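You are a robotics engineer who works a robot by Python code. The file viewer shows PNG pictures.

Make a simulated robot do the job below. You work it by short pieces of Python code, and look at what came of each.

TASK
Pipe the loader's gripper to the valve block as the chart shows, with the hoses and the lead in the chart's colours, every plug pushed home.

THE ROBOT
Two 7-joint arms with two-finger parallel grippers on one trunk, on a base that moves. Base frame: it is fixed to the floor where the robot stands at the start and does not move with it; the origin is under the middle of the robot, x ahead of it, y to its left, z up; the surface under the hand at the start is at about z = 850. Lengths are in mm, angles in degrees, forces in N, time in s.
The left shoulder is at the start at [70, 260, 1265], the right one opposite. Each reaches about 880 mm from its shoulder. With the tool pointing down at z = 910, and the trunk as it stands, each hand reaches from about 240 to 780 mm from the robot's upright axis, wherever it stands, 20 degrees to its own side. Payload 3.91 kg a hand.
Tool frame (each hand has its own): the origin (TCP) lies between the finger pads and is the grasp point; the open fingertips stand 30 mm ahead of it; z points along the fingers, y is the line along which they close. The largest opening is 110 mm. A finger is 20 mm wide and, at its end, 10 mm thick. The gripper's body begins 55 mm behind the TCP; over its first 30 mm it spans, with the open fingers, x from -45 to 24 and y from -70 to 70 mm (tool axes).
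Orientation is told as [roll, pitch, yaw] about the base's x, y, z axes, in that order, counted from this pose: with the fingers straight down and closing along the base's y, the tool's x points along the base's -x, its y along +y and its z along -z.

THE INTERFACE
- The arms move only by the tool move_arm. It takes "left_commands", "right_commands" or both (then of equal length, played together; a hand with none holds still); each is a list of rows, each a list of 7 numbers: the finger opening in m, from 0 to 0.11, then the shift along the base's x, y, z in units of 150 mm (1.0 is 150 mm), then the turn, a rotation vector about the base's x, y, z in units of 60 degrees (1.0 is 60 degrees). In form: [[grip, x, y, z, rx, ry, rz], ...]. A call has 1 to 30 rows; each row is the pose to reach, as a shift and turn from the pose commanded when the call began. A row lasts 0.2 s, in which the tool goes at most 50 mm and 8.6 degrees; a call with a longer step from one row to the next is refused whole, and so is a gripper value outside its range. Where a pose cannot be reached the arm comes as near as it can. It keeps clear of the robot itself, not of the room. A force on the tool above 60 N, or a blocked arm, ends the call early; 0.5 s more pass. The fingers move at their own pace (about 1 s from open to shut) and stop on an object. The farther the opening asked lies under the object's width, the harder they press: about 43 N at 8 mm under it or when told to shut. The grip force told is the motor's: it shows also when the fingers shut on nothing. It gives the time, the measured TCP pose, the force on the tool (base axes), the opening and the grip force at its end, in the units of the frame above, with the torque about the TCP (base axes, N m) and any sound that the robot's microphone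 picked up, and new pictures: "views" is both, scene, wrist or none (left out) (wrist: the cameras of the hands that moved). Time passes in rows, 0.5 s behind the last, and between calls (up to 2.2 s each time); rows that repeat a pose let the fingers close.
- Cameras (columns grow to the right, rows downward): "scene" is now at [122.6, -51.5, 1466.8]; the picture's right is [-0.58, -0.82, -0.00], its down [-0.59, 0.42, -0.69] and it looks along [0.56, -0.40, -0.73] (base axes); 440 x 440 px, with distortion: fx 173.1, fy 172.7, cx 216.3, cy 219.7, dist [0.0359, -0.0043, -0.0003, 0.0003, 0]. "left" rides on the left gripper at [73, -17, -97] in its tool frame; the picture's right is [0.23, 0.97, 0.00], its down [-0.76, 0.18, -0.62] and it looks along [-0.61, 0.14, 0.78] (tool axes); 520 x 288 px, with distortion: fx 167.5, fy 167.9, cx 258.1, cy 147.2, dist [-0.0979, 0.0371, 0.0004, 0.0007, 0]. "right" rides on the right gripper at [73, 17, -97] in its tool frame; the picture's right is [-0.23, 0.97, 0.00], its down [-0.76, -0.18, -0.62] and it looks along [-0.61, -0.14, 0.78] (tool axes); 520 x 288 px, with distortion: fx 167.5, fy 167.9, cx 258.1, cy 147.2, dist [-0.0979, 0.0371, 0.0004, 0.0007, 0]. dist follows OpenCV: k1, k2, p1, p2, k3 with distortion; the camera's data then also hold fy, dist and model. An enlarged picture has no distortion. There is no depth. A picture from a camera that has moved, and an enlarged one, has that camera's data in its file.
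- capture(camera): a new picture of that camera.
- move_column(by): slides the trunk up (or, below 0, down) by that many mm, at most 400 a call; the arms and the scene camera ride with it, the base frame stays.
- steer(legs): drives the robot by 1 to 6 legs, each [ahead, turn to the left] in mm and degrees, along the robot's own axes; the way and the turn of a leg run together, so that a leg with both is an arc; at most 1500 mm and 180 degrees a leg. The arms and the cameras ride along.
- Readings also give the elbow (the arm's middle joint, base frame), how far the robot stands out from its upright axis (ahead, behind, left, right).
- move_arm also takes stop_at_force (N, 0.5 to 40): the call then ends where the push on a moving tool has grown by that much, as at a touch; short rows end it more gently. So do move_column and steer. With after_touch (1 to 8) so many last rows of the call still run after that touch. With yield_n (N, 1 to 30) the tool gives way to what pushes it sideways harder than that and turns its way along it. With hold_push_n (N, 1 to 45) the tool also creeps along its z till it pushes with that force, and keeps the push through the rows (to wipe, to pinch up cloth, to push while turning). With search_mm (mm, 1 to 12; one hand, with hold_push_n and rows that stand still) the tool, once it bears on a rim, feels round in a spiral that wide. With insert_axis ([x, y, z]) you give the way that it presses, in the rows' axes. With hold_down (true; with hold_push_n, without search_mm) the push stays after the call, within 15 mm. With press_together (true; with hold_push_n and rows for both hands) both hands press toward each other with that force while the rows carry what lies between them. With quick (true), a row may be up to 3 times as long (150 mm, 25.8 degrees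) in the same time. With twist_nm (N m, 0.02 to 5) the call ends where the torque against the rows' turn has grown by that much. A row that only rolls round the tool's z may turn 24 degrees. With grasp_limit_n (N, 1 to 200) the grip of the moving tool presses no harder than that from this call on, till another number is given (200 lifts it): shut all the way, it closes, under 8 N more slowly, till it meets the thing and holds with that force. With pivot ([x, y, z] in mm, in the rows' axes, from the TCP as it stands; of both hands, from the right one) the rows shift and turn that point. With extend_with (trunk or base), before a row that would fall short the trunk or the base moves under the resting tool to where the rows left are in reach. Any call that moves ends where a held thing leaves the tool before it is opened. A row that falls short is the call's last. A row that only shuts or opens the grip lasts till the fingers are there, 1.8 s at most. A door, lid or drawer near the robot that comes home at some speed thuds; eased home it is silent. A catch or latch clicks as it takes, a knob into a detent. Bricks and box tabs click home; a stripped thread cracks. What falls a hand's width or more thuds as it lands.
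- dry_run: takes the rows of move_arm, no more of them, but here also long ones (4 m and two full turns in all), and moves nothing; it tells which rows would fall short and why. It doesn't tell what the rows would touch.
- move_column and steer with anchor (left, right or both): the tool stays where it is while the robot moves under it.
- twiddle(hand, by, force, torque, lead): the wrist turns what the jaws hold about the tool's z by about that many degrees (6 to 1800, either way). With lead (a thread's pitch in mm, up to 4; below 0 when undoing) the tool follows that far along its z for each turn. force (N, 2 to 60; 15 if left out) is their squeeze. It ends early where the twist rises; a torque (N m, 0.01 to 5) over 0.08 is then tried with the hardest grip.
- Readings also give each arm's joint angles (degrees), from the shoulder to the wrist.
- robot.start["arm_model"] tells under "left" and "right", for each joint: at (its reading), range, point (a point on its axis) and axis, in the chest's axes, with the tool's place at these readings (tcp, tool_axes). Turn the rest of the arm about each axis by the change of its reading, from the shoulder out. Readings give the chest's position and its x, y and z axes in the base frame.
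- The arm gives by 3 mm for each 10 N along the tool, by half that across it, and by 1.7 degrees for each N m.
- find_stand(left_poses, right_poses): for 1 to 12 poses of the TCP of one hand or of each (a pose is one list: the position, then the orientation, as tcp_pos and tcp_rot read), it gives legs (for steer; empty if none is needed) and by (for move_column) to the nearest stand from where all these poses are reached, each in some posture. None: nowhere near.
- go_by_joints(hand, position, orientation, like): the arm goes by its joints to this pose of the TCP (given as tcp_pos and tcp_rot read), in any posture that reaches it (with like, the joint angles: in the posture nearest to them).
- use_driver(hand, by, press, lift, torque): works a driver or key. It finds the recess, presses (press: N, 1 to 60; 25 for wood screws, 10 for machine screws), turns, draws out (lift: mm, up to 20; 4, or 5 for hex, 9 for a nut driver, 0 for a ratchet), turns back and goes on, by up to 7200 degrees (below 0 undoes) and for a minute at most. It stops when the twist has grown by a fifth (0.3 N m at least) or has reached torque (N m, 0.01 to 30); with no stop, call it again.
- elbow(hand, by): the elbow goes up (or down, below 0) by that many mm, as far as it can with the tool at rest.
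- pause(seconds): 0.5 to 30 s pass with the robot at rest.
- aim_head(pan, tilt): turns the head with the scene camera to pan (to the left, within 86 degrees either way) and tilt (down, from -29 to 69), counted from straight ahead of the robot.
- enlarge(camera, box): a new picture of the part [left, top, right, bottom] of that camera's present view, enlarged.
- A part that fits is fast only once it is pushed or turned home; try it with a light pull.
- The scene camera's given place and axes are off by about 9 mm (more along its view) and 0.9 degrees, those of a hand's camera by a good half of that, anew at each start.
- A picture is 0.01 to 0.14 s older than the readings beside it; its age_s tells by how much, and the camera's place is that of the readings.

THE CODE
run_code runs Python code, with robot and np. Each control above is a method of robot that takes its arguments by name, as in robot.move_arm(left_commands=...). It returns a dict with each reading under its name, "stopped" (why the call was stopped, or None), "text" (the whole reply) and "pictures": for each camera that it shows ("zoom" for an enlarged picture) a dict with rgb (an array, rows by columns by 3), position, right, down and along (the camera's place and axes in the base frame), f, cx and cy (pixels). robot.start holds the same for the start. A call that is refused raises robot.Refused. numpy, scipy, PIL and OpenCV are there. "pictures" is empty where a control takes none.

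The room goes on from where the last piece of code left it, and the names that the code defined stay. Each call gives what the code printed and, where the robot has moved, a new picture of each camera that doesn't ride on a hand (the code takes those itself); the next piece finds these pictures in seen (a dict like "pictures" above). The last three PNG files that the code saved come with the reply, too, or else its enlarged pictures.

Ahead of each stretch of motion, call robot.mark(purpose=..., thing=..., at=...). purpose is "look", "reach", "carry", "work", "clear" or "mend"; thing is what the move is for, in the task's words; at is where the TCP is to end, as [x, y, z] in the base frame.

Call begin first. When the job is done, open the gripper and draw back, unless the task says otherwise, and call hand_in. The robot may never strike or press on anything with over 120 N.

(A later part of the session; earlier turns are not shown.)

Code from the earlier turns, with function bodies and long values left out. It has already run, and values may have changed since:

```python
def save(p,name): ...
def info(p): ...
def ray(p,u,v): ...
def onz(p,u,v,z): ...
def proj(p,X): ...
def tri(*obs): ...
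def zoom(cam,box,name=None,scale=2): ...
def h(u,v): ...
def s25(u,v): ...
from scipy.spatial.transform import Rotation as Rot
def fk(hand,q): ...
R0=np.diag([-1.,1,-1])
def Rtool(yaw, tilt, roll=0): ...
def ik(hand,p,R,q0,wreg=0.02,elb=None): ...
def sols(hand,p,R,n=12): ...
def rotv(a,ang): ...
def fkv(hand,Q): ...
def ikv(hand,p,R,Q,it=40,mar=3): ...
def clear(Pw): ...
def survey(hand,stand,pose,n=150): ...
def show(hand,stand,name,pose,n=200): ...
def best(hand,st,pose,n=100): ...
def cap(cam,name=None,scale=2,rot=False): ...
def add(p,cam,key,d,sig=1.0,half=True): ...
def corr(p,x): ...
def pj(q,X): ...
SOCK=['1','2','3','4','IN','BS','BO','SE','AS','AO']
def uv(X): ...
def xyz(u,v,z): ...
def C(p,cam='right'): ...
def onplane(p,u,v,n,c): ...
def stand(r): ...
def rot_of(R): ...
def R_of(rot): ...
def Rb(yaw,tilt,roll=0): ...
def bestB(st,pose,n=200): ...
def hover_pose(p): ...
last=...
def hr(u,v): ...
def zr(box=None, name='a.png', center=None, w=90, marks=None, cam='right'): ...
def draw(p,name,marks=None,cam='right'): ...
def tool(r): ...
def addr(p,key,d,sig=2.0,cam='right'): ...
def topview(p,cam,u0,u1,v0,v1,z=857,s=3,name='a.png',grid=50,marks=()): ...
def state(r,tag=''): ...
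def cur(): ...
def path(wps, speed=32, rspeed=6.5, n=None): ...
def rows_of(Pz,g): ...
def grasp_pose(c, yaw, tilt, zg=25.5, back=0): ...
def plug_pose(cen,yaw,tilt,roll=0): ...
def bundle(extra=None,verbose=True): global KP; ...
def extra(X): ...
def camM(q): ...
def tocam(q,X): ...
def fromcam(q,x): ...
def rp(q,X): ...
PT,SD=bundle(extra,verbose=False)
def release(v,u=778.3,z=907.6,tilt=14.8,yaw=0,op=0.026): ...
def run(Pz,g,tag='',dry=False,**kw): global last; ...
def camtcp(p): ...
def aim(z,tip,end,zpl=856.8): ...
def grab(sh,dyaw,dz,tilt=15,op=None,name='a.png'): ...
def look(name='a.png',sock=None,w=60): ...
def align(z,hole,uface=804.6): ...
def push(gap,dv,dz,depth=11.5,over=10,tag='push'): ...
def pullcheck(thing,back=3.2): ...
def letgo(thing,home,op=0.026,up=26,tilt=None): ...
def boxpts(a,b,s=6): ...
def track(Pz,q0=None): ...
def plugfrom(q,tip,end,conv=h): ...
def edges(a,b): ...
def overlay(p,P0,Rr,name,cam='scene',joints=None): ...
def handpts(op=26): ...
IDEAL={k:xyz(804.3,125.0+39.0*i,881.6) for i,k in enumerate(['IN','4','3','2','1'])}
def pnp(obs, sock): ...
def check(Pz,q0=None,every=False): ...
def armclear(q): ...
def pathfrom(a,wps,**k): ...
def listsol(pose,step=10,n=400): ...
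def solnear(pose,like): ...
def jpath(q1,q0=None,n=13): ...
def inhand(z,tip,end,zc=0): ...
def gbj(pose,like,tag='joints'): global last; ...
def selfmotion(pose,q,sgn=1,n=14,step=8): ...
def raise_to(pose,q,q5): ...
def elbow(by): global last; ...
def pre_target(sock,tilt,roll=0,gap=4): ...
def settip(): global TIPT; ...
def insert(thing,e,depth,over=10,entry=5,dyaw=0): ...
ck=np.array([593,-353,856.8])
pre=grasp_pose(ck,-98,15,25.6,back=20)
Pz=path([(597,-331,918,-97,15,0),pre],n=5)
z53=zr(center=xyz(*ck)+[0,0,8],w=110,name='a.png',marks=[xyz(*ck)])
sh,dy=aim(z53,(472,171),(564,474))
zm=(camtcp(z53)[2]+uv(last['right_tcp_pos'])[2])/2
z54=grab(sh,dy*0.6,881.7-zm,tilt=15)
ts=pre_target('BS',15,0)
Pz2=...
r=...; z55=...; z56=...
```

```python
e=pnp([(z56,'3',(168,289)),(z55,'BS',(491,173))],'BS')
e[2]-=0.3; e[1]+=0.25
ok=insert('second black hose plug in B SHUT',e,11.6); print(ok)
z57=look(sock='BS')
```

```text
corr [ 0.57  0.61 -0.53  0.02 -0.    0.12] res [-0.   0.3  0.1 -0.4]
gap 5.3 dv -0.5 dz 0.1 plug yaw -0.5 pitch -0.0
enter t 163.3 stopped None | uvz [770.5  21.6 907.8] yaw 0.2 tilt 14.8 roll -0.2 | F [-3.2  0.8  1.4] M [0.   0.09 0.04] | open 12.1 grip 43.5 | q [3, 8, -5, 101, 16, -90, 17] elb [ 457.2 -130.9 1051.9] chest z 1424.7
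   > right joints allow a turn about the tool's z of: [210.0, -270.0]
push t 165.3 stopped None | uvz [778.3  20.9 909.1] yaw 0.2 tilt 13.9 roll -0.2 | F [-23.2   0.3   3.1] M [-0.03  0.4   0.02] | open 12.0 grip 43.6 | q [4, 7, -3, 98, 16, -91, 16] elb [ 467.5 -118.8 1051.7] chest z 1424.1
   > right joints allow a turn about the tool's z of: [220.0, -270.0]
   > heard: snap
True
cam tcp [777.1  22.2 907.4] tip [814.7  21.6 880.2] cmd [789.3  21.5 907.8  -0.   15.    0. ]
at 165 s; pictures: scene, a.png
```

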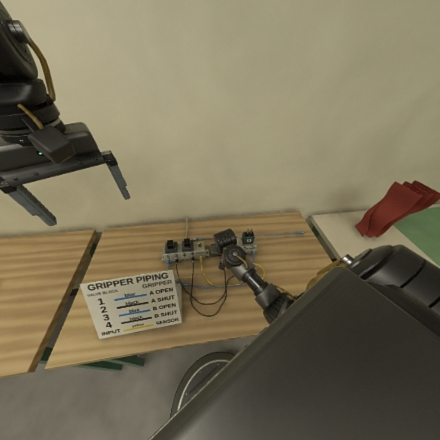

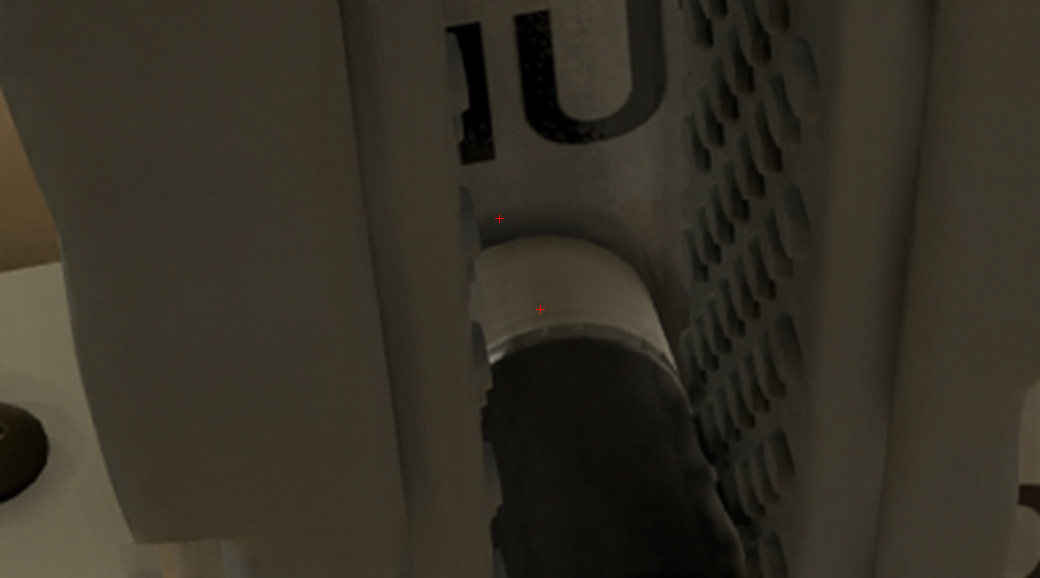

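```python
home,ok=pullcheck('second black hose plug in B SHUT',back=2.5)
if ok: letgo('second black hose plug in B SHUT',home+0.5,op=0.024,up=26)
print({k:uv(PT[k]) for k in('b2Lt','b2L','b2Le','b2R','b2Re')})
zs17=zoom('scene',[180,215,220,255],'a.png')
cb=uv(PT['b2L']); cb[2]=856.8; T4=11
gpb=grasp_pose(cb,92,T4,25.3); preb=grasp_pose(cb,92,T4,25.3,back=22)
Pz1=path([(765,50,975,10,18,0),(805,85,1000,35,20,-8),(885,112,990,72,16,-8),(923,124,945,90,12,-2),preb],speed=30,rspeed=7)
qe=check(Pz1,every=True); qe=check([gpb],qe)
```

```text
pull t 166.1 stopped None | uvz [777.   21.3 908. ] yaw 0.0 tilt 15.2 roll -0.1 | F [ 2.3 -1.1  0.4] M [-0.03 -0.05 -0.04] | open 12.0 grip 42.6 | q [3, 8, -5, 100, 16, -90, 17] elb [ 460.2 -131.5 1055.8] chest z 1425.1
   > right joints allow a turn about the tool's z of: [210.0, -270.0]
home 778.1 was [777.7   21.55 908.25] now [777.3   21.55 908.15] pull 2.3
release t 167.8 stopped None | uvz [772.   21.3 930.8] yaw 0.0 tilt 15.2 roll -0.1 | F [0.4 0.6 0.5] M [0.04 0.01 0.  ] | open 23.9 grip 0.1 | q [3, 10, -7, 105, 17, -95, 19] elb [ 464.3 -139.  1052.2] chest z 1425.4
   > right joints allow a turn about the tool's z of: [190.0, -250.0]
{'b2Lt': array([926.1, 164.3, 857.5]), 'b2L': array([925.4, 137.8, 857.3]), 'b2Le': array([927.2, 122.3, 853.6]), 'b2R': array([ 900.3, -447. ,  857.1]), 'b2Re': array([ 901.5, -430.9,  856.2])}
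0 [769.  29. 945.   2.  16.   0.] {'chart': 147, 'vb': 55, 'gb': 17, 'table': 64, 'arm': 66, 'limit': 19} [  4.  10.  -7. 107.  16. -96.  18.]
1 [766.  43. 966.   7.  17.   0.] {'chart': 133, 'vb': 48, 'gb': 28, 'table': 84, 'arm': 83, 'limit': 17} [  4.  10.  -9. 110.  15. -98.  17.]
2 [766.  55. 980.  13.  18.  -0.] {'chart': 124, 'vb': 49, 'gb': 29, 'table': 98, 'arm': 94, 'limit': 16} [  5.   9.  -8. 112.  13. -99.  12.]
3 [774.  66. 989.  19.  19.  -3.] {'chart': 120, 'vb': 50, 'gb': 27, 'table': 107, 'arm': 98, 'limit': 16} [  7.   9.  -9. 111.  10. -99.   8.]
4 [786.  75. 996.  26.  20.  -6.] {'chart': 119, 'vb': 42, 'gb': 29, 'table': 112, 'arm': 99, 'limit': 16} [  9.   9. -10. 110.   8. -99.   4.]
5 [ 800.   82. 1000.   32.   20.   -8.] {'chart': 123, 'vb': 34, 'gb': 31, 'table': 115, 'arm': 97, 'limit': 17} [ 11.   8.  -8. 108.   5. -98.  -3.]
6 [ 812.   89. 1000.   39.   20.   -8.] {'chart': 131, 'vb': 28, 'gb': 34, 'table': 115, 'arm': 91, 'limit': 19} [ 12.   5.  -3. 105.   3. -96. -12.]
7 [826.  94. 999.  46.  20.  -8.] {'chart': 140, 'vb': 23, 'gb': 32, 'table': 115, 'arm': 84, 'limit': 20} [ 14.   1.   2. 102.   0. -95. -22.]
8 [841.  99. 998.  52.  19.  -8.] {'chart': 152, 'vb': 18, 'gb': 39, 'table': 113, 'arm': 78, 'limit': 20} [ 17.  -1.   7.  98.  -3. -95. -30.]
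9 [857. 104. 996.  59.  18.  -8.] {'chart': 163, 'vb': 15, 'gb': 48, 'table': 111, 'arm': 75, 'limit': 20} [ 20.  -3.  12.  94.  -6. -95. -38.]
10 [872. 108. 993.  66.  17.  -8.] {'chart': 175, 'vb': 18, 'gb': 32, 'table': 108, 'arm': 74, 'limit': 19} [ 23.  -4.  15.  89.  -9. -94. -44.]
11 [886. 112. 990.  73.  16.  -8.] {'chart': 186, 'vb': 29, 'gb': 28, 'table': 105, 'arm': 73, 'limit': 19} [ 26.  -4.  17.  84. -12. -94. -50.]
12 [903. 117. 979.  80.  14.  -6.] {'chart': 202, 'vb': 32, 'gb': 23, 'table': 95, 'arm': 62, 'limit': 20} [ 31.  -3.  20.  76. -15. -93. -55.]
13 [917. 121. 961.  87.  13.  -4.] {'chart': 220, 'vb': 33, 'gb': 33, 'table': 78, 'arm': 52, 'limit': 22} [ 35.  -1.  20.  64. -17. -91. -60.]
14 [924. 125. 939.  91.  12.  -2.] {'chart': 229, 'vb': 34, 'gb': 44, 'table': 57, 'arm': 42, 'limit': 24} [ 38.   1.  19.  54. -17. -87. -62.]
15 [925. 128. 916.  92.  11.  -0.] {'chart': 225, 'vb': 31, 'gb': 44, 'table': 35, 'arm': 31, 'limit': 26} [ 40.   3.  17.  45. -16. -82. -63.]
16 [926. 129. 903.  92.  11.  -0.] {'chart': 219, 'vb': 22, 'gb': 42, 'table': 22, 'arm': 25, 'limit': 26} [ 41.   3.  16.  40. -15. -79. -63.]
{'chart': (119.4, 4), 'vb': (15.1, 9), 'gb': (17.1, 0), 'arm': (25.3, 16), 'table': (21.9, 16), 'limit': (15.8, 3)} end q [ 41.   3.  16.  40. -15. -79. -63.]
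{'chart': (207.5, 0), 'vb': (12.9, 0), 'gb': (39.7, 0), 'arm': (16.0, 0), 'table': (0.3, 0), 'limit': (27.2, 0)} end q [ 44.   4.  14.  31. -13. -72. -64.]
at 168 s; pictures: scene, a.png
```

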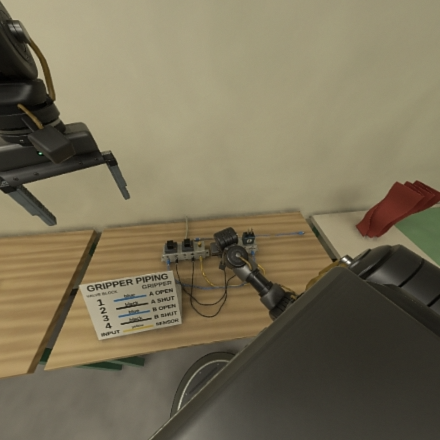

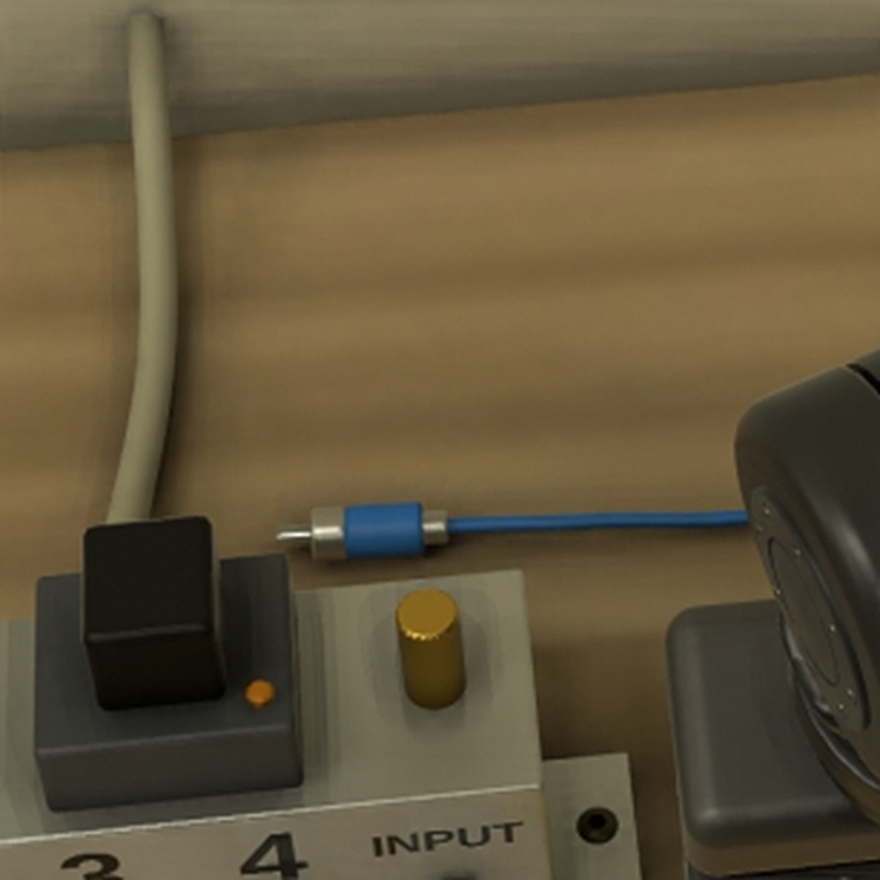

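```python
print(plugfrom(C(zs17,'scene'),(277,536),(447,526)))
for t in (7,9,11):
    print(t); check([grasp_pose(cb,90,t,25.3,back=b) for b in(20,0)],[41,3,16,40,-15,-79,-63]); check([grasp_pose((u,203,881.6),0,t,25.3)+[0,0,0,0,0,4] for u in(770,788)],[18,0,-18,82,20,-88,25])
T4=9
gpb=grasp_pose(cb,90,T4,25.3); preb=grasp_pose(cb,90,T4,25.3,back=22)
Pz1=path([(765,50,980,10,18,0),(805,82,1008,35,20,-8),(885,110,1000,72,15,-8),(923,126,950,88,10,-2),preb],speed=30,rspeed=7)
qe=check(Pz1); r=run(Pz1,0.028,dry=True)
if 'every row' in r['text']:
    robot.mark(purpose='reach',thing='second blue hose, left plug, behind the valve block',at=xyz(*gpb[:3]).tolist())
    r=run(Pz1,0.028,'pre'); print('arm',armclear(r['right_joint angles'])); check([gpb])
    cap('right','b.png',rot=True)
    z58=zr(center=xyz(*cb)+[0,0,8],w=110,name='a.png',marks=[xyz(*cb)])
    zoom('scene',[170,205,270,305],'c.png')
```

```text
(array([925.22987898, 137.58291618, 856.8       ]), np.float64(87.31831684357934), np.float64(42.74681274668322))
7
{'chart': (204.6, 1), 'vb': (6.1, 1), 'gb': (35.8, 1), 'arm': (27.2, 1), 'table': (0.9, 1), 'limit': (26.5, 0)} end q [ 45.   4.   9.  30. -10. -72. -62.]
{'chart': (32.9, 0), 'vb': (1.7, 1), 'gb': (102.6, 1), 'arm': (20.4, 0), 'table': (24.2, 1), 'limit': (19.0, 1)} end q [ 22.  -4. -15.  75.  19. -89.  24.]
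9
{'chart': (205.8, 1), 'vb': (8.4, 1), 'gb': (35.5, 1), 'arm': (20.9, 1), 'table': (0.6, 1), 'limit': (26.3, 0)} end q [ 44.   4.  12.  31. -11. -72. -62.]
{'chart': (31.3, 0), 'vb': (5.2, 1), 'gb': (102.9, 1), 'arm': (18.8, 0), 'table': (23.9, 1), 'limit': (19.8, 1)} end q [ 21.  -3. -16.  77.  20. -88.  25.]
11
{'chart': (206.9, 1), 'vb': (11.0, 1), 'gb': (35.5, 1), 'arm': (15.0, 1), 'table': (0.3, 1), 'limit': (26.2, 0)} end q [ 43.   4.  14.  33. -12. -72. -63.]
{'chart': (29.9, 0), 'vb': (6.3, 1), 'gb': (103.2, 1), 'arm': (18.0, 0), 'table': (23.6, 1), 'limit': (20.7, 1)} end q [ 20.  -2. -19.  78.  20. -87.  26.]
{'chart': (121.6, 4), 'vb': (18.5, 17), 'gb': (17.0, 0), 'arm': (29.4, 17), 'table': (22.3, 17), 'limit': (14.5, 4)} end q [ 42.   3.  13.  41. -13. -79. -62.]
every row is in reach
pre t 171.9 stopped None | uvz [927.5 128.8 902. ] yaw 90.0 tilt 8.8 roll 0.2 | F [-0.6  0.1  0.7] M [ 0.   -0.04  0.  ] | open 27.6 grip 0.0 | q [42, 4, 13, 39, -13, -79, -61] elb [ 646.5   -5.  1165.9] chest z 1425.4
   > right joints allow a turn about the tool's z of: [300.0, -150.0]
arm 29.03223202581814
{'chart': (205.8, 0), 'vb': (8.4, 0), 'gb': (35.5, 0), 'arm': (20.4, 0), 'table': (0.6, 0), 'limit': (27.0, 0)} end q [ 44.   4.  11.  32. -12. -73. -62.]
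at 172 s; pictures: scene, b.png, a.png, c.png
```

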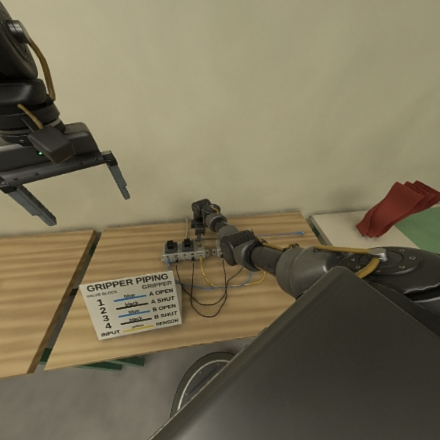

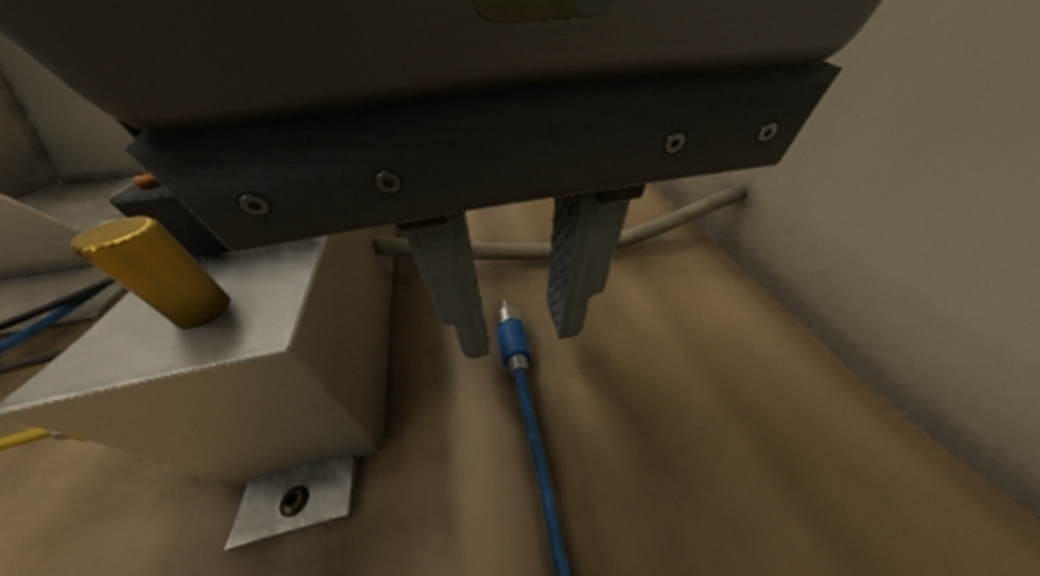

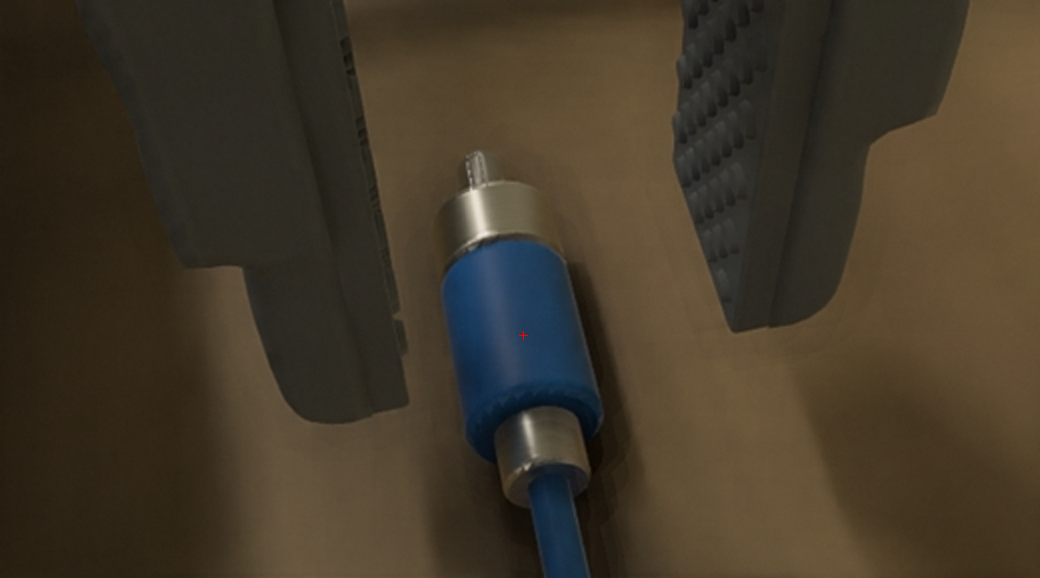

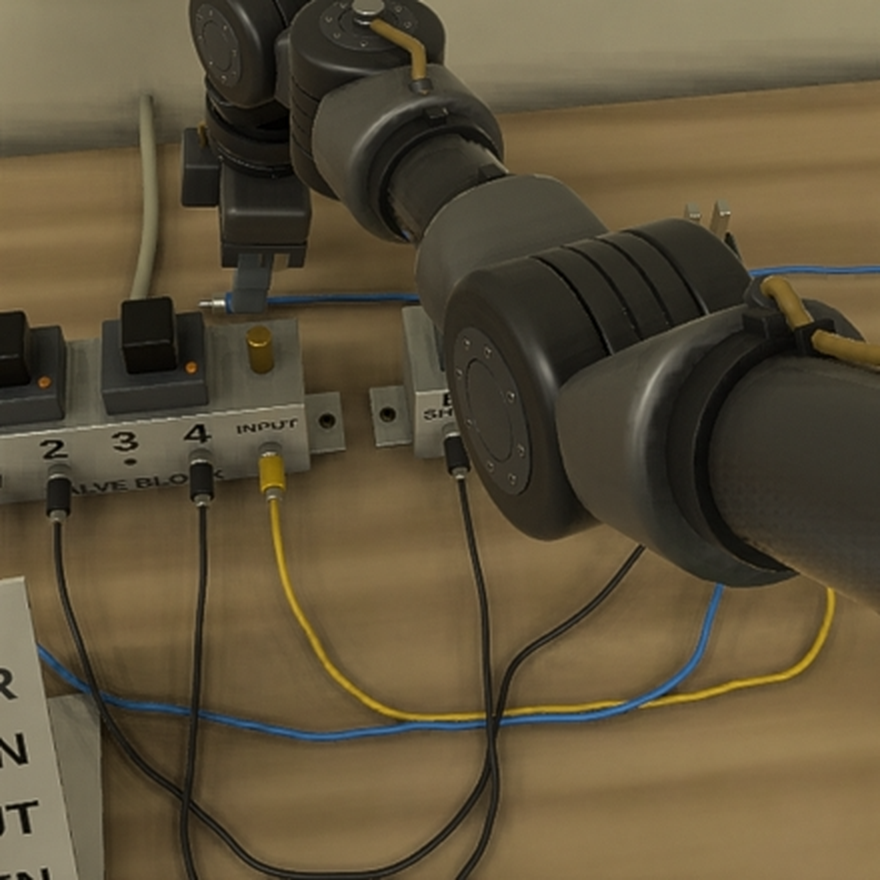

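```python
sh,dy=aim(z58,(478,155),(546,482))
zm=(camtcp(z58)[2]+uv(last['right_tcp_pos'])[2])/2; print(zm)
z59=grab(sh,dy*0.7,881.6-zm,tilt=9.5)
```

```text
plug [924.6 136.3 856.8] len 43.1 yaw 87.3 dyaw -1.9 shift [ -3.3   2.9 -17.1] | cmd [925.4 130.4 903.5  90.    9.   -0. ] cam [927.2 127.4 901.1] read [927.5 128.8 902. ]
901.55
down t 173.4 stopped None | uvz [922.3 132.5 882.8] yaw 88.9 tilt 9.3 roll 0.3 | F [ 0.5 -0.3 -0.2] M [0.02 0.05 0.  ] | open 27.6 grip 0.1 | q [42, 4, 12, 36, -12, -75, -60] elb [ 648.    -3.5 1165.9] chest z 1425.4
   > right joints allow a turn about the tool's z of: [290.0, -140.0]
shut t 174.6 stopped None | uvz [922.6 132.3 882.5] yaw 88.9 tilt 9.3 roll 0.3 | F [0.6 0.4 0.1] M [ 0.05 -0.05  0.02] | open 12.0 grip 43.8 | q [42, 4, 12, 36, -12, -74, -61] elb [ 648.8   -6.1 1164.4] chest z 1425.4
   > right joints allow a turn about the tool's z of: [290.0, -140.0]
cam [921.8 131.9 883.2] cmd [922.1 133.3 883.6  88.7   9.5   0. ]
at 175 s; pictures: scene, a.png
```

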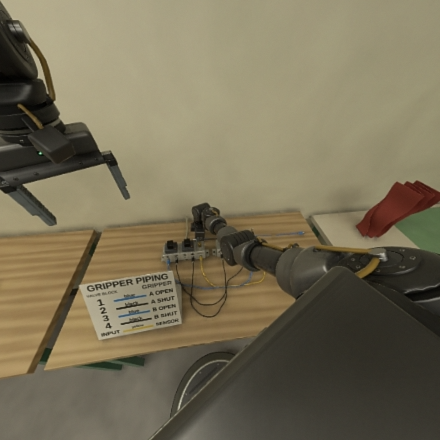

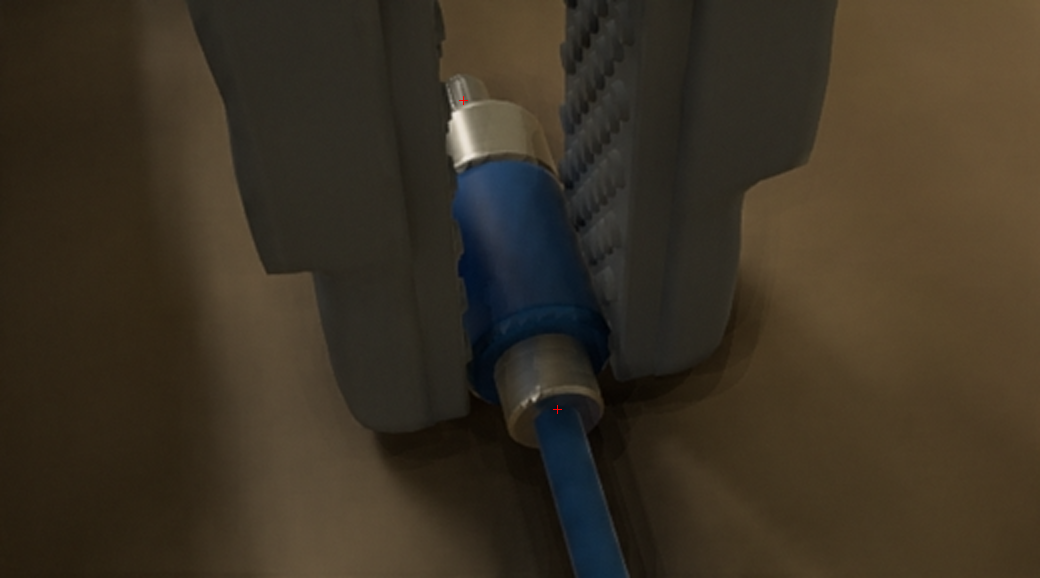

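```python
TIP,END=inhand(z59,(461,80),(556,417),0.0); settip()
PA=path([(926,128,950,87,11,-3),(925,85,1060,75,25,-15),(922,-40,1160,62,38,-22),(910,-205,1190,52,45,-22)],speed=36,rspeed=7)
qa=check(PA,every=True)
PB=pathfrom(PA[-1],[(820,-280,1150,48,46,-20),(680,-220,1030,45,40,-10),(585,-40,975,48,34,-5),(580,95,958,55,28,-3)],speed=36,rspeed=7)
qb=check(PB,qa,every=True)
t3=pre_target('3',9.5,4)
PC=pathfrom(PB[-1],[(660,140,945,42,16,0),(738,175,925,16,10,3),(756,t3[1]-1,910,2,9.5,4),t3],speed=24,rspeed=7); check(PC,qb)
r=run(PA,0,dry=True)
```

```text
centre fwd 0.4 lat 0.0 len 44.1
[-30.26566767  -0.94207367  32.44051801]
0 [923. 133. 897.  89.  10.  -0.] {'chart': 211, 'vb': 11, 'gb': 32, 'table': 16, 'arm': 23, 'limit': 26} [ 41.   3.  13.  41. -13. -78. -60.]
1 [925. 131. 924.  88.  10.  -2.] {'chart': 225, 'vb': 25, 'gb': 40, 'table': 42, 'arm': 37, 'limit': 25} [ 39.   2.  15.  49. -15. -83. -59.]
2 [926. 127. 956.  87.  11.  -3.] {'chart': 225, 'vb': 41, 'gb': 41, 'table': 74, 'arm': 54, 'limit': 24} [ 37.   1.  17.  59. -16. -89. -58.]
3 [926. 119. 989.  84.  14.  -7.] {'chart': 224, 'vb': 55, 'gb': 46, 'table': 105, 'arm': 70, 'limit': 22} [ 35.  -1.  21.  70. -17. -92. -58.]
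4 [ 926.  106. 1022.   80.   19.  -11.] {'chart': 226, 'vb': 75, 'gb': 55, 'table': 136, 'arm': 85, 'limit': 19} [ 33.  -4.  26.  80. -18. -94. -59.]
5 [ 925.   91. 1051.   76.   24.  -14.] {'chart': 233, 'vb': 96, 'gb': 70, 'table': 165, 'arm': 101, 'limit': 16} [ 32.  -7.  32.  89. -19. -95. -61.]
6 [ 925.   73. 1077.   73.   27.  -16.] {'chart': 244, 'vb': 121, 'gb': 82, 'table': 190, 'arm': 116, 'limit': 14} [ 33.  -9.  37.  95. -20. -97. -63.]
7 [ 924.   50. 1102.   70.   30.  -18.] {'chart': 260, 'vb': 150, 'gb': 94, 'table': 215, 'arm': 132, 'limit': 12} [ 35. -11.  43. 100. -20. -99. -67.]
8 [ 924.   23. 1125.   67.   33.  -20.] {'chart': 281, 'vb': 181, 'gb': 103, 'table': 238, 'arm': 131, 'limit': 10} [  38.  -13.   49.  104.  -20. -101.  -73.]
9 [ 923.   -6. 1145.   65.   36.  -21.] {'chart': 304, 'vb': 210, 'gb': 115, 'table': 258, 'arm': 127, 'limit': 10} [  41.  -13.   55.  108.  -19. -104.  -78.]
10 [ 922.  -36. 1158.   62.   38.  -22.] {'chart': 328, 'vb': 237, 'gb': 127, 'table': 272, 'arm': 129, 'limit': 9} [  44.  -12.   61.  110.  -18. -106.  -83.]
11 [ 921.  -65. 1168.   60.   40.  -22.] {'chart': 351, 'vb': 261, 'gb': 139, 'table': 282, 'arm': 136, 'limit': 7} [  47.  -11.   66.  111.  -16. -108.  -88.]
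12 [ 919.  -96. 1176.   58.   41.  -22.] {'chart': 376, 'vb': 286, 'gb': 142, 'table': 290, 'arm': 148, 'limit': 4} [  50.   -9.   70.  112.  -15. -111.  -92.]
13 [ 917. -129. 1183.   56.   43.  -22.] {'chart': 401, 'vb': 313, 'gb': 146, 'table': 298, 'arm': 164, 'limit': 2} [  52.   -6.   74.  112.  -13. -113.  -96.]
14 [ 914. -163. 1188.   54.   44.  -22.] {'chart': 428, 'vb': 340, 'gb': 151, 'table': 303, 'arm': -99} None
15 [ 911. -191. 1190.   53.   45.  -22.] {'chart': 450, 'vb': 362, 'gb': 157, 'table': 305, 'arm': -99} None
16 [ 910. -205. 1190.   52.   45.  -22.] {'chart': 461, 'vb': 373, 'gb': 162, 'table': 305, 'arm': -99} None
{'chart': (210.6, 0), 'vb': (10.7, 0), 'gb': (32.5, 0), 'arm': (-99.0, 14), 'table': (15.7, 0), 'limit': (2.1, 13)} end q None
0 [ 900. -218. 1187.   51.   45.  -22.] {'chart': 467, 'vb': 380, 'gb': 161, 'table': 302, 'arm': -99} None
1 [ 880. -242. 1180.   50.   46.  -22.] {'chart': 479, 'vb': 392, 'gb': 161, 'table': 295, 'arm': -99} None
2 [ 855. -266. 1169.   49.   46.  -21.] {'chart': 489, 'vb': 405, 'gb': 165, 'table': 284, 'arm': -99} None
3 [ 830. -279. 1156.   48.   46.  -20.] {'chart': 491, 'vb': 410, 'gb': 164, 'table': 271, 'arm': -99} None
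4 [ 805. -279. 1140.   48.   46.  -19.] {'chart': 483, 'vb': 404, 'gb': 155, 'table': 256, 'arm': -99} None
5 [ 779. -273. 1119.   47.   45.  -18.] {'chart': 469, 'vb': 389, 'gb': 144, 'table': 235, 'arm': -99} None
6 [ 752. -264. 1095.   46.   44.  -16.] {'chart': 452, 'vb': 372, 'gb': 135, 'table': 211, 'arm': -99} None
7 [ 727. -251. 1070.   46.   43.  -14.] {'chart': 435, 'vb': 355, 'gb': 135, 'table': 187, 'arm': -99} None
8 [ 703. -237. 1048.   45.   41.  -12.] {'chart': 418, 'vb': 340, 'gb': 134, 'table': 165, 'arm': -99} None
9 [ 681. -221. 1031.   45.   40.  -10.] {'chart': 402, 'vb': 328, 'gb': 133, 'table': 148, 'arm': -99} None
10 [ 662. -202. 1019.   45.   39.   -9.] {'chart': 385, 'vb': 317, 'gb': 136, 'table': 136, 'arm': -99} None
11 [ 641. -177. 1008.   45.   38.   -8.] {'chart': 361, 'vb': 303, 'gb': 144, 'table': 125, 'arm': -99} None
12 [ 622. -147.  998.   46.   37.   -7.] {'chart': 334, 'vb': 288, 'gb': 159, 'table': 116, 'arm': -99} None
13 [ 605. -114.  990.   46.   36.   -6.] {'chart': 300, 'vb': 275, 'gb': 173, 'table': 108, 'arm': -99} None
14 [593. -80. 983.  47.  35.  -6.] {'chart': 266, 'vb': 258, 'gb': 183, 'table': 100, 'arm': -99} None
15 [586. -47. 976.  48.  34.  -5.] {'chart': 233, 'vb': 240, 'gb': 189, 'table': 94, 'arm': -99} None
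16 [583. -15. 971.  49.  33.  -5.] {'chart': 201, 'vb': 223, 'gb': 190, 'table': 88, 'arm': -99} None
17 [582.  18. 966.  50.  32.  -4.] {'chart': 168, 'vb': 208, 'gb': 191, 'table': 84, 'arm': -99} None
18 [581.  53. 962.  52.  30.  -4.] {'chart': 134, 'vb': 198, 'gb': 193, 'table': 79, 'arm': -99} None
19 [580.  81. 959.  54.  29.  -3.] {'chart': 107, 'vb': 194, 'gb': 198, 'table': 77, 'arm': -99} None
20 [580.  95. 958.  55.  28.  -3.] {'chart': 93, 'vb': 193, 'gb': 198, 'table': 76, 'arm': 154, 'limit': 8} [-24. -15.   3. 130. -17. -79. -23.]
{'chart': (92.7, 20), 'vb': (193.0, 20), 'gb': (133.1, 9), 'arm': (-99.0, 0), 'table': (75.7, 20), 'limit': (8.2, 20)} end q [-24. -15.   3. 130. -17. -79. -23.]
{'chart': (13.7, 10), 'vb': (24.9, 12), 'gb': (98.2, 8), 'arm': (30.5, 11), 'table': (25.0, 12), 'limit': (14.5, 0)} end q [ 18.  -1. -17.  82.   5. -90.  40.]
right hand would fall short: row 16, 17 (row 16: joint 6 at its end (1 is at the shoulder); short by 20.0 mm and 1.0 degrees; another posture of the arm reaches the last pose; with extend_with the robot looks for a place from which the rows are in reach)
at 175 s; pictures: scene
```

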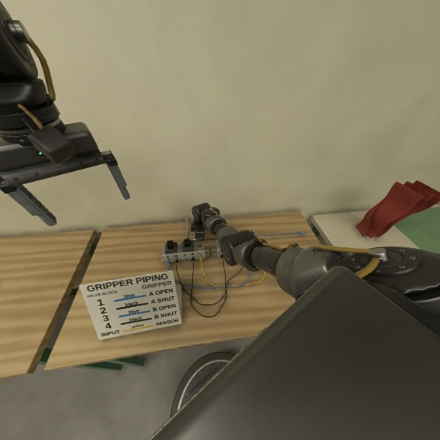

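```python
PA=path([(926,128,950,85,12,-3),(925,85,1060,62,30,-12),(925,-40,1150,32,55,-10),(915,-205,1175,8,68,-5)],speed=36,rspeed=7)
qa=check(PA,every=True)
PB=pathfrom(PA[-1],[(835,-285,1125,0,66,-5),(700,-230,1005,10,48,-5),(610,-50,962,32,33,-3),(590,95,952,50,26,0)],speed=36,rspeed=7)
qb=check(PB,qa,every=True)
PC=pathfrom(PB[-1],[(665,140,942,40,15,0),(742,172,923,18,9,3),(759,t3[1]-2,910,3,9.5,4),t3],speed=24,rspeed=7); check(PC,qb)
r=run(PA,0,dry=True)
```

```text
0 [923. 133. 898.  88.  10.  -1.] {'chart': 211, 'vb': 11, 'gb': 32, 'table': 17, 'arm': 23, 'limit': 26} [ 41.   3.  13.  42. -13. -78. -60.]
1 [925. 131. 926.  87.  11.  -2.] {'chart': 227, 'vb': 25, 'gb': 37, 'table': 44, 'arm': 37, 'limit': 25} [ 38.   2.  15.  51. -15. -84. -58.]
2 [926. 127. 957.  84.  12.  -3.] {'chart': 225, 'vb': 41, 'gb': 36, 'table': 74, 'arm': 53, 'limit': 23} [ 37.   0.  18.  60. -15. -88. -57.]
3 [926. 121. 984.  80.  15.  -6.] {'chart': 224, 'vb': 52, 'gb': 39, 'table': 100, 'arm': 66, 'limit': 22} [ 35.  -1.  21.  69. -15. -91. -56.]
4 [ 926.  112. 1009.   75.   19.   -8.] {'chart': 224, 'vb': 67, 'gb': 44, 'table': 124, 'arm': 78, 'limit': 19} [ 33.  -4.  24.  78. -15. -92. -55.]
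5 [ 925.  102. 1032.   70.   24.  -11.] {'chart': 227, 'vb': 84, 'gb': 52, 'table': 147, 'arm': 90, 'limit': 17} [ 31.  -6.  27.  85. -14. -92. -54.]
6 [ 925.   90. 1053.   64.   28.  -12.] {'chart': 234, 'vb': 100, 'gb': 63, 'table': 167, 'arm': 101, 'limit': 15} [ 30.  -8.  31.  91. -14. -92. -54.]
7 [ 925.   76. 1072.   59.   33.  -12.] {'chart': 242, 'vb': 118, 'gb': 74, 'table': 187, 'arm': 112, 'limit': 13} [ 31. -10.  35.  96. -13. -92. -54.]
8 [ 925.   60. 1090.   54.   37.  -12.] {'chart': 253, 'vb': 139, 'gb': 84, 'table': 206, 'arm': 123, 'limit': 11} [ 32. -12.  40. 101. -13. -92. -56.]
9 [ 925.   40. 1108.   49.   42.  -12.] {'chart': 266, 'vb': 161, 'gb': 94, 'table': 225, 'arm': 132, 'limit': 8} [ 34. -15.  47. 105. -12. -92. -59.]
10 [ 925.   17. 1124.   44.   46.  -11.] {'chart': 280, 'vb': 184, 'gb': 104, 'table': 242, 'arm': 122, 'limit': 5} [ 37. -18.  54. 108. -12. -91. -63.]
11 [ 925.   -7. 1137.   38.   50.  -11.] {'chart': 295, 'vb': 207, 'gb': 107, 'table': 257, 'arm': 114, 'limit': 3} [ 42. -20.  62. 112. -11. -91. -68.]
12 [ 925.  -32. 1148.   33.   54.  -10.] {'chart': 312, 'vb': 230, 'gb': 108, 'table': 268, 'arm': -99} None
13 [ 925.  -60. 1155.   28.   57.  -10.] {'chart': 329, 'vb': 253, 'gb': 110, 'table': 277, 'arm': -99} None
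14 [ 923.  -90. 1162.   24.   60.   -9.] {'chart': 349, 'vb': 274, 'gb': 111, 'table': 277, 'arm': 143, 'limit': 2} [ 60. -21.  90. 117.  -7. -89. -88.]
15 [ 921. -123. 1168.   19.   63.   -8.] {'chart': 370, 'vb': 295, 'gb': 115, 'table': 276, 'arm': 166, 'limit': 6} [ 67. -17.  99. 118.  -5. -89. -96.]
16 [ 919. -159. 1173.   14.   65.   -7.] {'chart': 393, 'vb': 318, 'gb': 119, 'table': 274, 'arm': 171, 'limit': 10} [  73.  -13.  107.  119.   -4.  -89. -103.]
17 [ 916. -189. 1175.   10.   67.   -6.] {'chart': 414, 'vb': 338, 'gb': 126, 'table': 272, 'arm': 178, 'limit': 15} [  77.   -8.  111.  119.   -3.  -90. -108.]
18 [ 915. -205. 1175.    8.   68.   -5.] {'chart': 424, 'vb': 348, 'gb': 130, 'table': 270, 'arm': 182, 'limit': 17} [  78.   -6.  113.  118.   -2.  -90. -110.]
{'chart': (211.0, 0), 'vb': (11.4, 0), 'gb': (31.6, 0), 'arm': (-99.0, 12), 'table': (16.7, 0), 'limit': (2.5, 14)} end q [  78.   -6.  113.  118.   -2.  -90. -110.]
0 [ 906. -219. 1171.    7.   68.   -5.] {'chart': 430, 'vb': 355, 'gb': 134, 'table': 266, 'arm': 184, 'limit': 19} [  79.   -4.  116.  119.   -2.  -91. -112.]
1 [ 889. -244. 1161.    4.   68.   -5.] {'chart': 441, 'vb': 368, 'gb': 145, 'table': 257, 'arm': 189, 'limit': 23} [  80.    0.  119.  120.   -1.  -92. -116.]
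2 [ 867. -270. 1147.    1.   67.   -5.] {'chart': 452, 'vb': 380, 'gb': 146, 'table': 244, 'arm': 197, 'limit': 20} [  80.    5.  123.  121.   -1.  -95. -120.]
3 [ 844. -284. 1132.    0.   66.   -5.] {'chart': 456, 'vb': 386, 'gb': 147, 'table': 231, 'arm': 201, 'limit': 18} [  80.    8.  126.  122.    0.  -97. -124.]
4 [ 821. -284. 1114.    0.   65.   -5.] {'chart': 449, 'vb': 380, 'gb': 145, 'table': 216, 'arm': 201, 'limit': 15} [  79.   10.  130.  123.    1. -100. -128.]
5 [ 795. -279. 1091.    1.   63.   -5.] {'chart': 440, 'vb': 370, 'gb': 137, 'table': 200, 'arm': 200, 'limit': 13} [  76.   10.  133.  124.    1. -102. -130.]
6 [ 769. -270. 1065.    3.   59.   -5.] {'chart': 430, 'vb': 361, 'gb': 126, 'table': 183, 'arm': 199, 'limit': 11} [  72.    9.  136.  125.    1. -104. -131.]
7 [ 743. -257. 1040.    5.   55.   -5.] {'chart': 416, 'vb': 352, 'gb': 115, 'table': 163, 'arm': 200, 'limit': 9} [  69.    7.  138.  126.   -0. -104. -132.]
8 [ 719. -244. 1019.    8.   51.   -5.] {'chart': 401, 'vb': 339, 'gb': 109, 'table': 140, 'arm': 200, 'limit': 7} [  66.    5.  140.  127.   -1. -105. -133.]
9 [ 698. -229. 1004.   10.   48.   -5.] {'chart': 386, 'vb': 325, 'gb': 112, 'table': 125, 'arm': 195, 'limit': 6} [  64.    3.  141.  128.   -2. -105. -134.]
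10 [ 680. -209.  994.   13.   45.   -5.] {'chart': 367, 'vb': 309, 'gb': 121, 'table': 114, 'arm': 195, 'limit': 4} [  63.    0.  143.  129.   -2. -105. -136.]
11 [ 662. -182.  985.   16.   42.   -5.] {'chart': 342, 'vb': 289, 'gb': 128, 'table': 104, 'arm': 184, 'limit': 2} [  63.   -3.  145.  131.   -3. -105. -138.]
12 [ 645. -150.  977.   20.   40.   -4.] {'chart': 312, 'vb': 269, 'gb': 134, 'table': 96, 'arm': 161, 'limit': 2} [  63.   -9.  145.  132.    0. -103. -142.]
13 [ 630. -116.  971.   24.   37.   -4.] {'chart': 281, 'vb': 250, 'gb': 146, 'table': 89, 'arm': 146, 'limit': 2} [  63.  -15.  145.  134.    3. -101. -145.]
14 [618. -81. 966.  28.  35.  -3.] {'chart': 250, 'vb': 234, 'gb': 156, 'table': 84, 'arm': -99} None
15 [609. -47. 962.  32.  33.  -3.] {'chart': 221, 'vb': 223, 'gb': 164, 'table': 80, 'arm': -99} None
16 [603. -15. 958.  36.  31.  -2.] {'chart': 193, 'vb': 210, 'gb': 170, 'table': 77, 'arm': -99} None
17 [597.  19. 955.  40.  29.  -2.] {'chart': 165, 'vb': 197, 'gb': 176, 'table': 74, 'arm': -99} None
18 [592.  53. 953.  45.  28.  -1.] {'chart': 135, 'vb': 188, 'gb': 181, 'table': 72, 'arm': -99} None
19 [590.  81. 952.  48.  27.  -0.] {'chart': 107, 'vb': 184, 'gb': 186, 'table': 71, 'arm': -99} None
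20 [590.  95. 952.  50.  26.   0.] {'chart': 93, 'vb': 184, 'gb': 186, 'table': 71, 'arm': -99} None
{'chart': (93.2, 20), 'vb': (183.6, 20), 'gb': (108.7, 8), 'arm': (-99.0, 14), 'table': (70.7, 20), 'limit': (2.0, 11)} end q None
{'chart': (19.6, 9), 'vb': (24.9, 11), 'gb': (93.5, 7), 'arm': (33.8, 10), 'table': (25.0, 11), 'limit': (12.8, 0)} end q [ 18.  -1. -17.  82.   5. -90.  40.]
every row is in reach
at 175 s; pictures: scene
```

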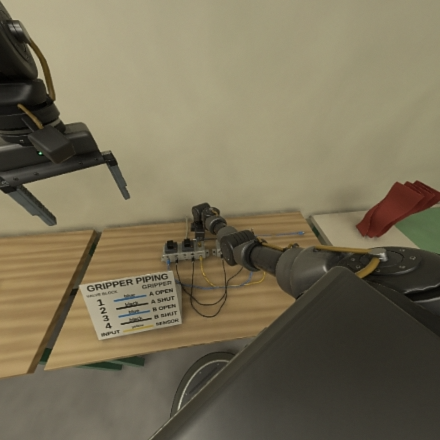

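```python
def radial(u,v,z,yaw,lean,off=0):
    a=np.arctan2(v+107,u-390)+np.radians(off); ax=np.array([np.sin(a),-np.cos(a),0])
    R=Rot.from_rotvec(ax*np.radians(lean)).as_matrix()@Rtool(yaw,0)
    e=Rot.from_matrix(R@R0.T).as_euler('yxz',degrees=True); return (u,v,z,e[2],-e[0],e[1])
for off in (0,-10):
    PA=path([(926,128,950,85,10,-4),radial(925,80,1050,72,24,off+10),radial(925,-60,1115,55,38,off),radial(910,-245,1120,35,42,off)],speed=36,rspeed=7)
    qa=check(PA); print([None if t[0] is None else t[0].round().astype(int).tolist() for t in track(PA)][::3]); print(PA[-1].round())
    PB=pathfrom(PA[-1],[radial(820,-300,1075,25,40,off),radial(690,-225,985,28,32,off),radial(610,-50,955,38,26,off),(590,95,950,50,24,0)],speed=36,rspeed=7)
    qb=check(PB,qa); print([None if t[0] is None else t[0].round().astype(int).tolist() for t in track(PB,qa)][::3])
    PC=pathfrom(PB[-1],[(665,140,942,40,15,0),(742,172,923,18,9,3),(759,t3[1]-2,910,3,9.5,4),t3],speed=24,rspeed=7); check(PC,qb)
    r=run(PA,0,dry=True)
```

```text
{'chart': (210.4, 0), 'vb': (10.4, 0), 'gb': (31.6, 0), 'arm': (23.3, 0), 'table': (15.9, 0), 'limit': (20.1, 6)} end q [ 15.  13.  42. 111.  -4. -89. -47.]
[[41, 3, 13, 41, -13, -78, -60], [34, 0, 16, 72, -13, -92, -54], [27, 1, 18, 96, -10, -95, -48], [21, 6, 22, 108, -8, -94, -46], [17, 10, 31, 112, -6, -91, -45], [15, 13, 40, 112, -4, -90, -47]]
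[ 910. -245. 1120.   27.   30.  -31.]
{'chart': (93.9, 19), 'vb': (184.0, 19), 'gb': (116.7, 8), 'arm': (-99.0, 10), 'table': (68.0, 17), 'limit': (5.9, 9)} end q [-20. -14.   6. 127. -27. -85.  -8.]
[[13, 13, 43, 113, -3, -89, -47], [5, 7, 51, 119, -1, -88, -47], [-3, -5, 53, 126, -2, -85, -49], [-10, -17, 51, 130, -2, -80, -53], [-24, -1, 3, 134, 63, -77, -75], [-27, -6, 13, 133, -25, -79, -1], [-21, -13, 7, 128, -26, -84, -7]]
{'chart': (19.6, 9), 'vb': (24.9, 11), 'gb': (93.5, 7), 'arm': (37.8, 10), 'table': (25.0, 11), 'limit': (11.1, 0)} end q [ 18.  -1. -15.  82.  -4. -90.  48.]
every row is in reach
{'chart': (210.6, 0), 'vb': (10.6, 0), 'gb': (31.7, 0), 'arm': (23.5, 0), 'table': (16.0, 0), 'limit': (19.9, 8)} end q [  8.  25.  27. 111.   1. -91. -34.]
[[41, 3, 13, 41, -13, -78, -60], [33, 1, 14, 72, -13, -92, -53], [26, 6, 9, 95, -8, -95, -43], [19, 15, 10, 108, -5, -95, -36], [13, 21, 16, 111, -2, -93, -33], [8, 24, 26, 111, 0, -91, -33]]
[ 910. -245. 1120.   27.   24.  -35.]
{'chart': (93.9, 19), 'vb': (184.0, 19), 'gb': (118.0, 4), 'arm': (141.1, 19), 'table': (67.3, 16), 'limit': (10.0, 13)} end q [-21. -11.   2. 127. -18. -84. -11.]
[[6, 25, 29, 112, 1, -91, -33], [-7, 22, 34, 119, 5, -90, -29], [-21, 17, 28, 125, 5, -87, -19], [-32, 24, 13, 130, 0, -85, 5], [-29, 37, -7, 134, -27, -84, 50], [-20, 29, -16, 133, -32, -84, 50], [-22, -6, -1, 128, -19, -84, -5]]
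{'chart': (19.6, 9), 'vb': (24.9, 11), 'gb': (93.5, 7), 'arm': (34.6, 10), 'table': (25.0, 11), 'limit': (13.9, 0)} end q [ 18.  -1. -16.  82.   3. -90.  42.]
every row is in reach
at 175 s; pictures: scene
```

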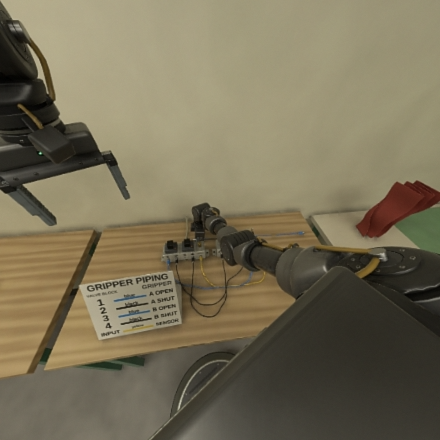

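```python
robot.mark(purpose='carry',thing='second blue hose plug round the gripper block to socket 3',at=xyz(*t3[:3]).tolist())
PA=path([(926,128,950,85,10,-4),radial(927,80,1050,72,24,0),radial(928,-60,1115,58,38,-10),radial(915,-255,1122,40,42,-10)],speed=30,rspeed=6); check(PA); print(len(PA))
r=run(PA,0,'lift')
cap('right','b.png',rot=True); zoom('scene',[200,170,340,310],'a.png');
```

```text
{'chart': (209.5, 0), 'vb': (9.1, 0), 'gb': (31.3, 0), 'arm': (22.4, 0), 'table': (13.9, 0), 'limit': (20.2, 9)} end q [  9.  25.  29. 110.  -2. -91. -39.]
20
lift t 179.0 stopped None | uvz [ 915.6 -258.5 1119.7] yaw 33.1 tilt 20.1 roll -37.6 | F [-0.1 -0.3  0.1] M [-0.01 -0.03 -0.03] | open 12.0 grip 42.9 | q [8, 25, 28, 109, 2, -90, -41] elb [ 539.6 -227.1 1096.1] chest z 1425.6
   > right joints allow a turn about the tool's z of: [260.0, -180.0]
at 180 s; pictures: scene, b.png, a.png
```

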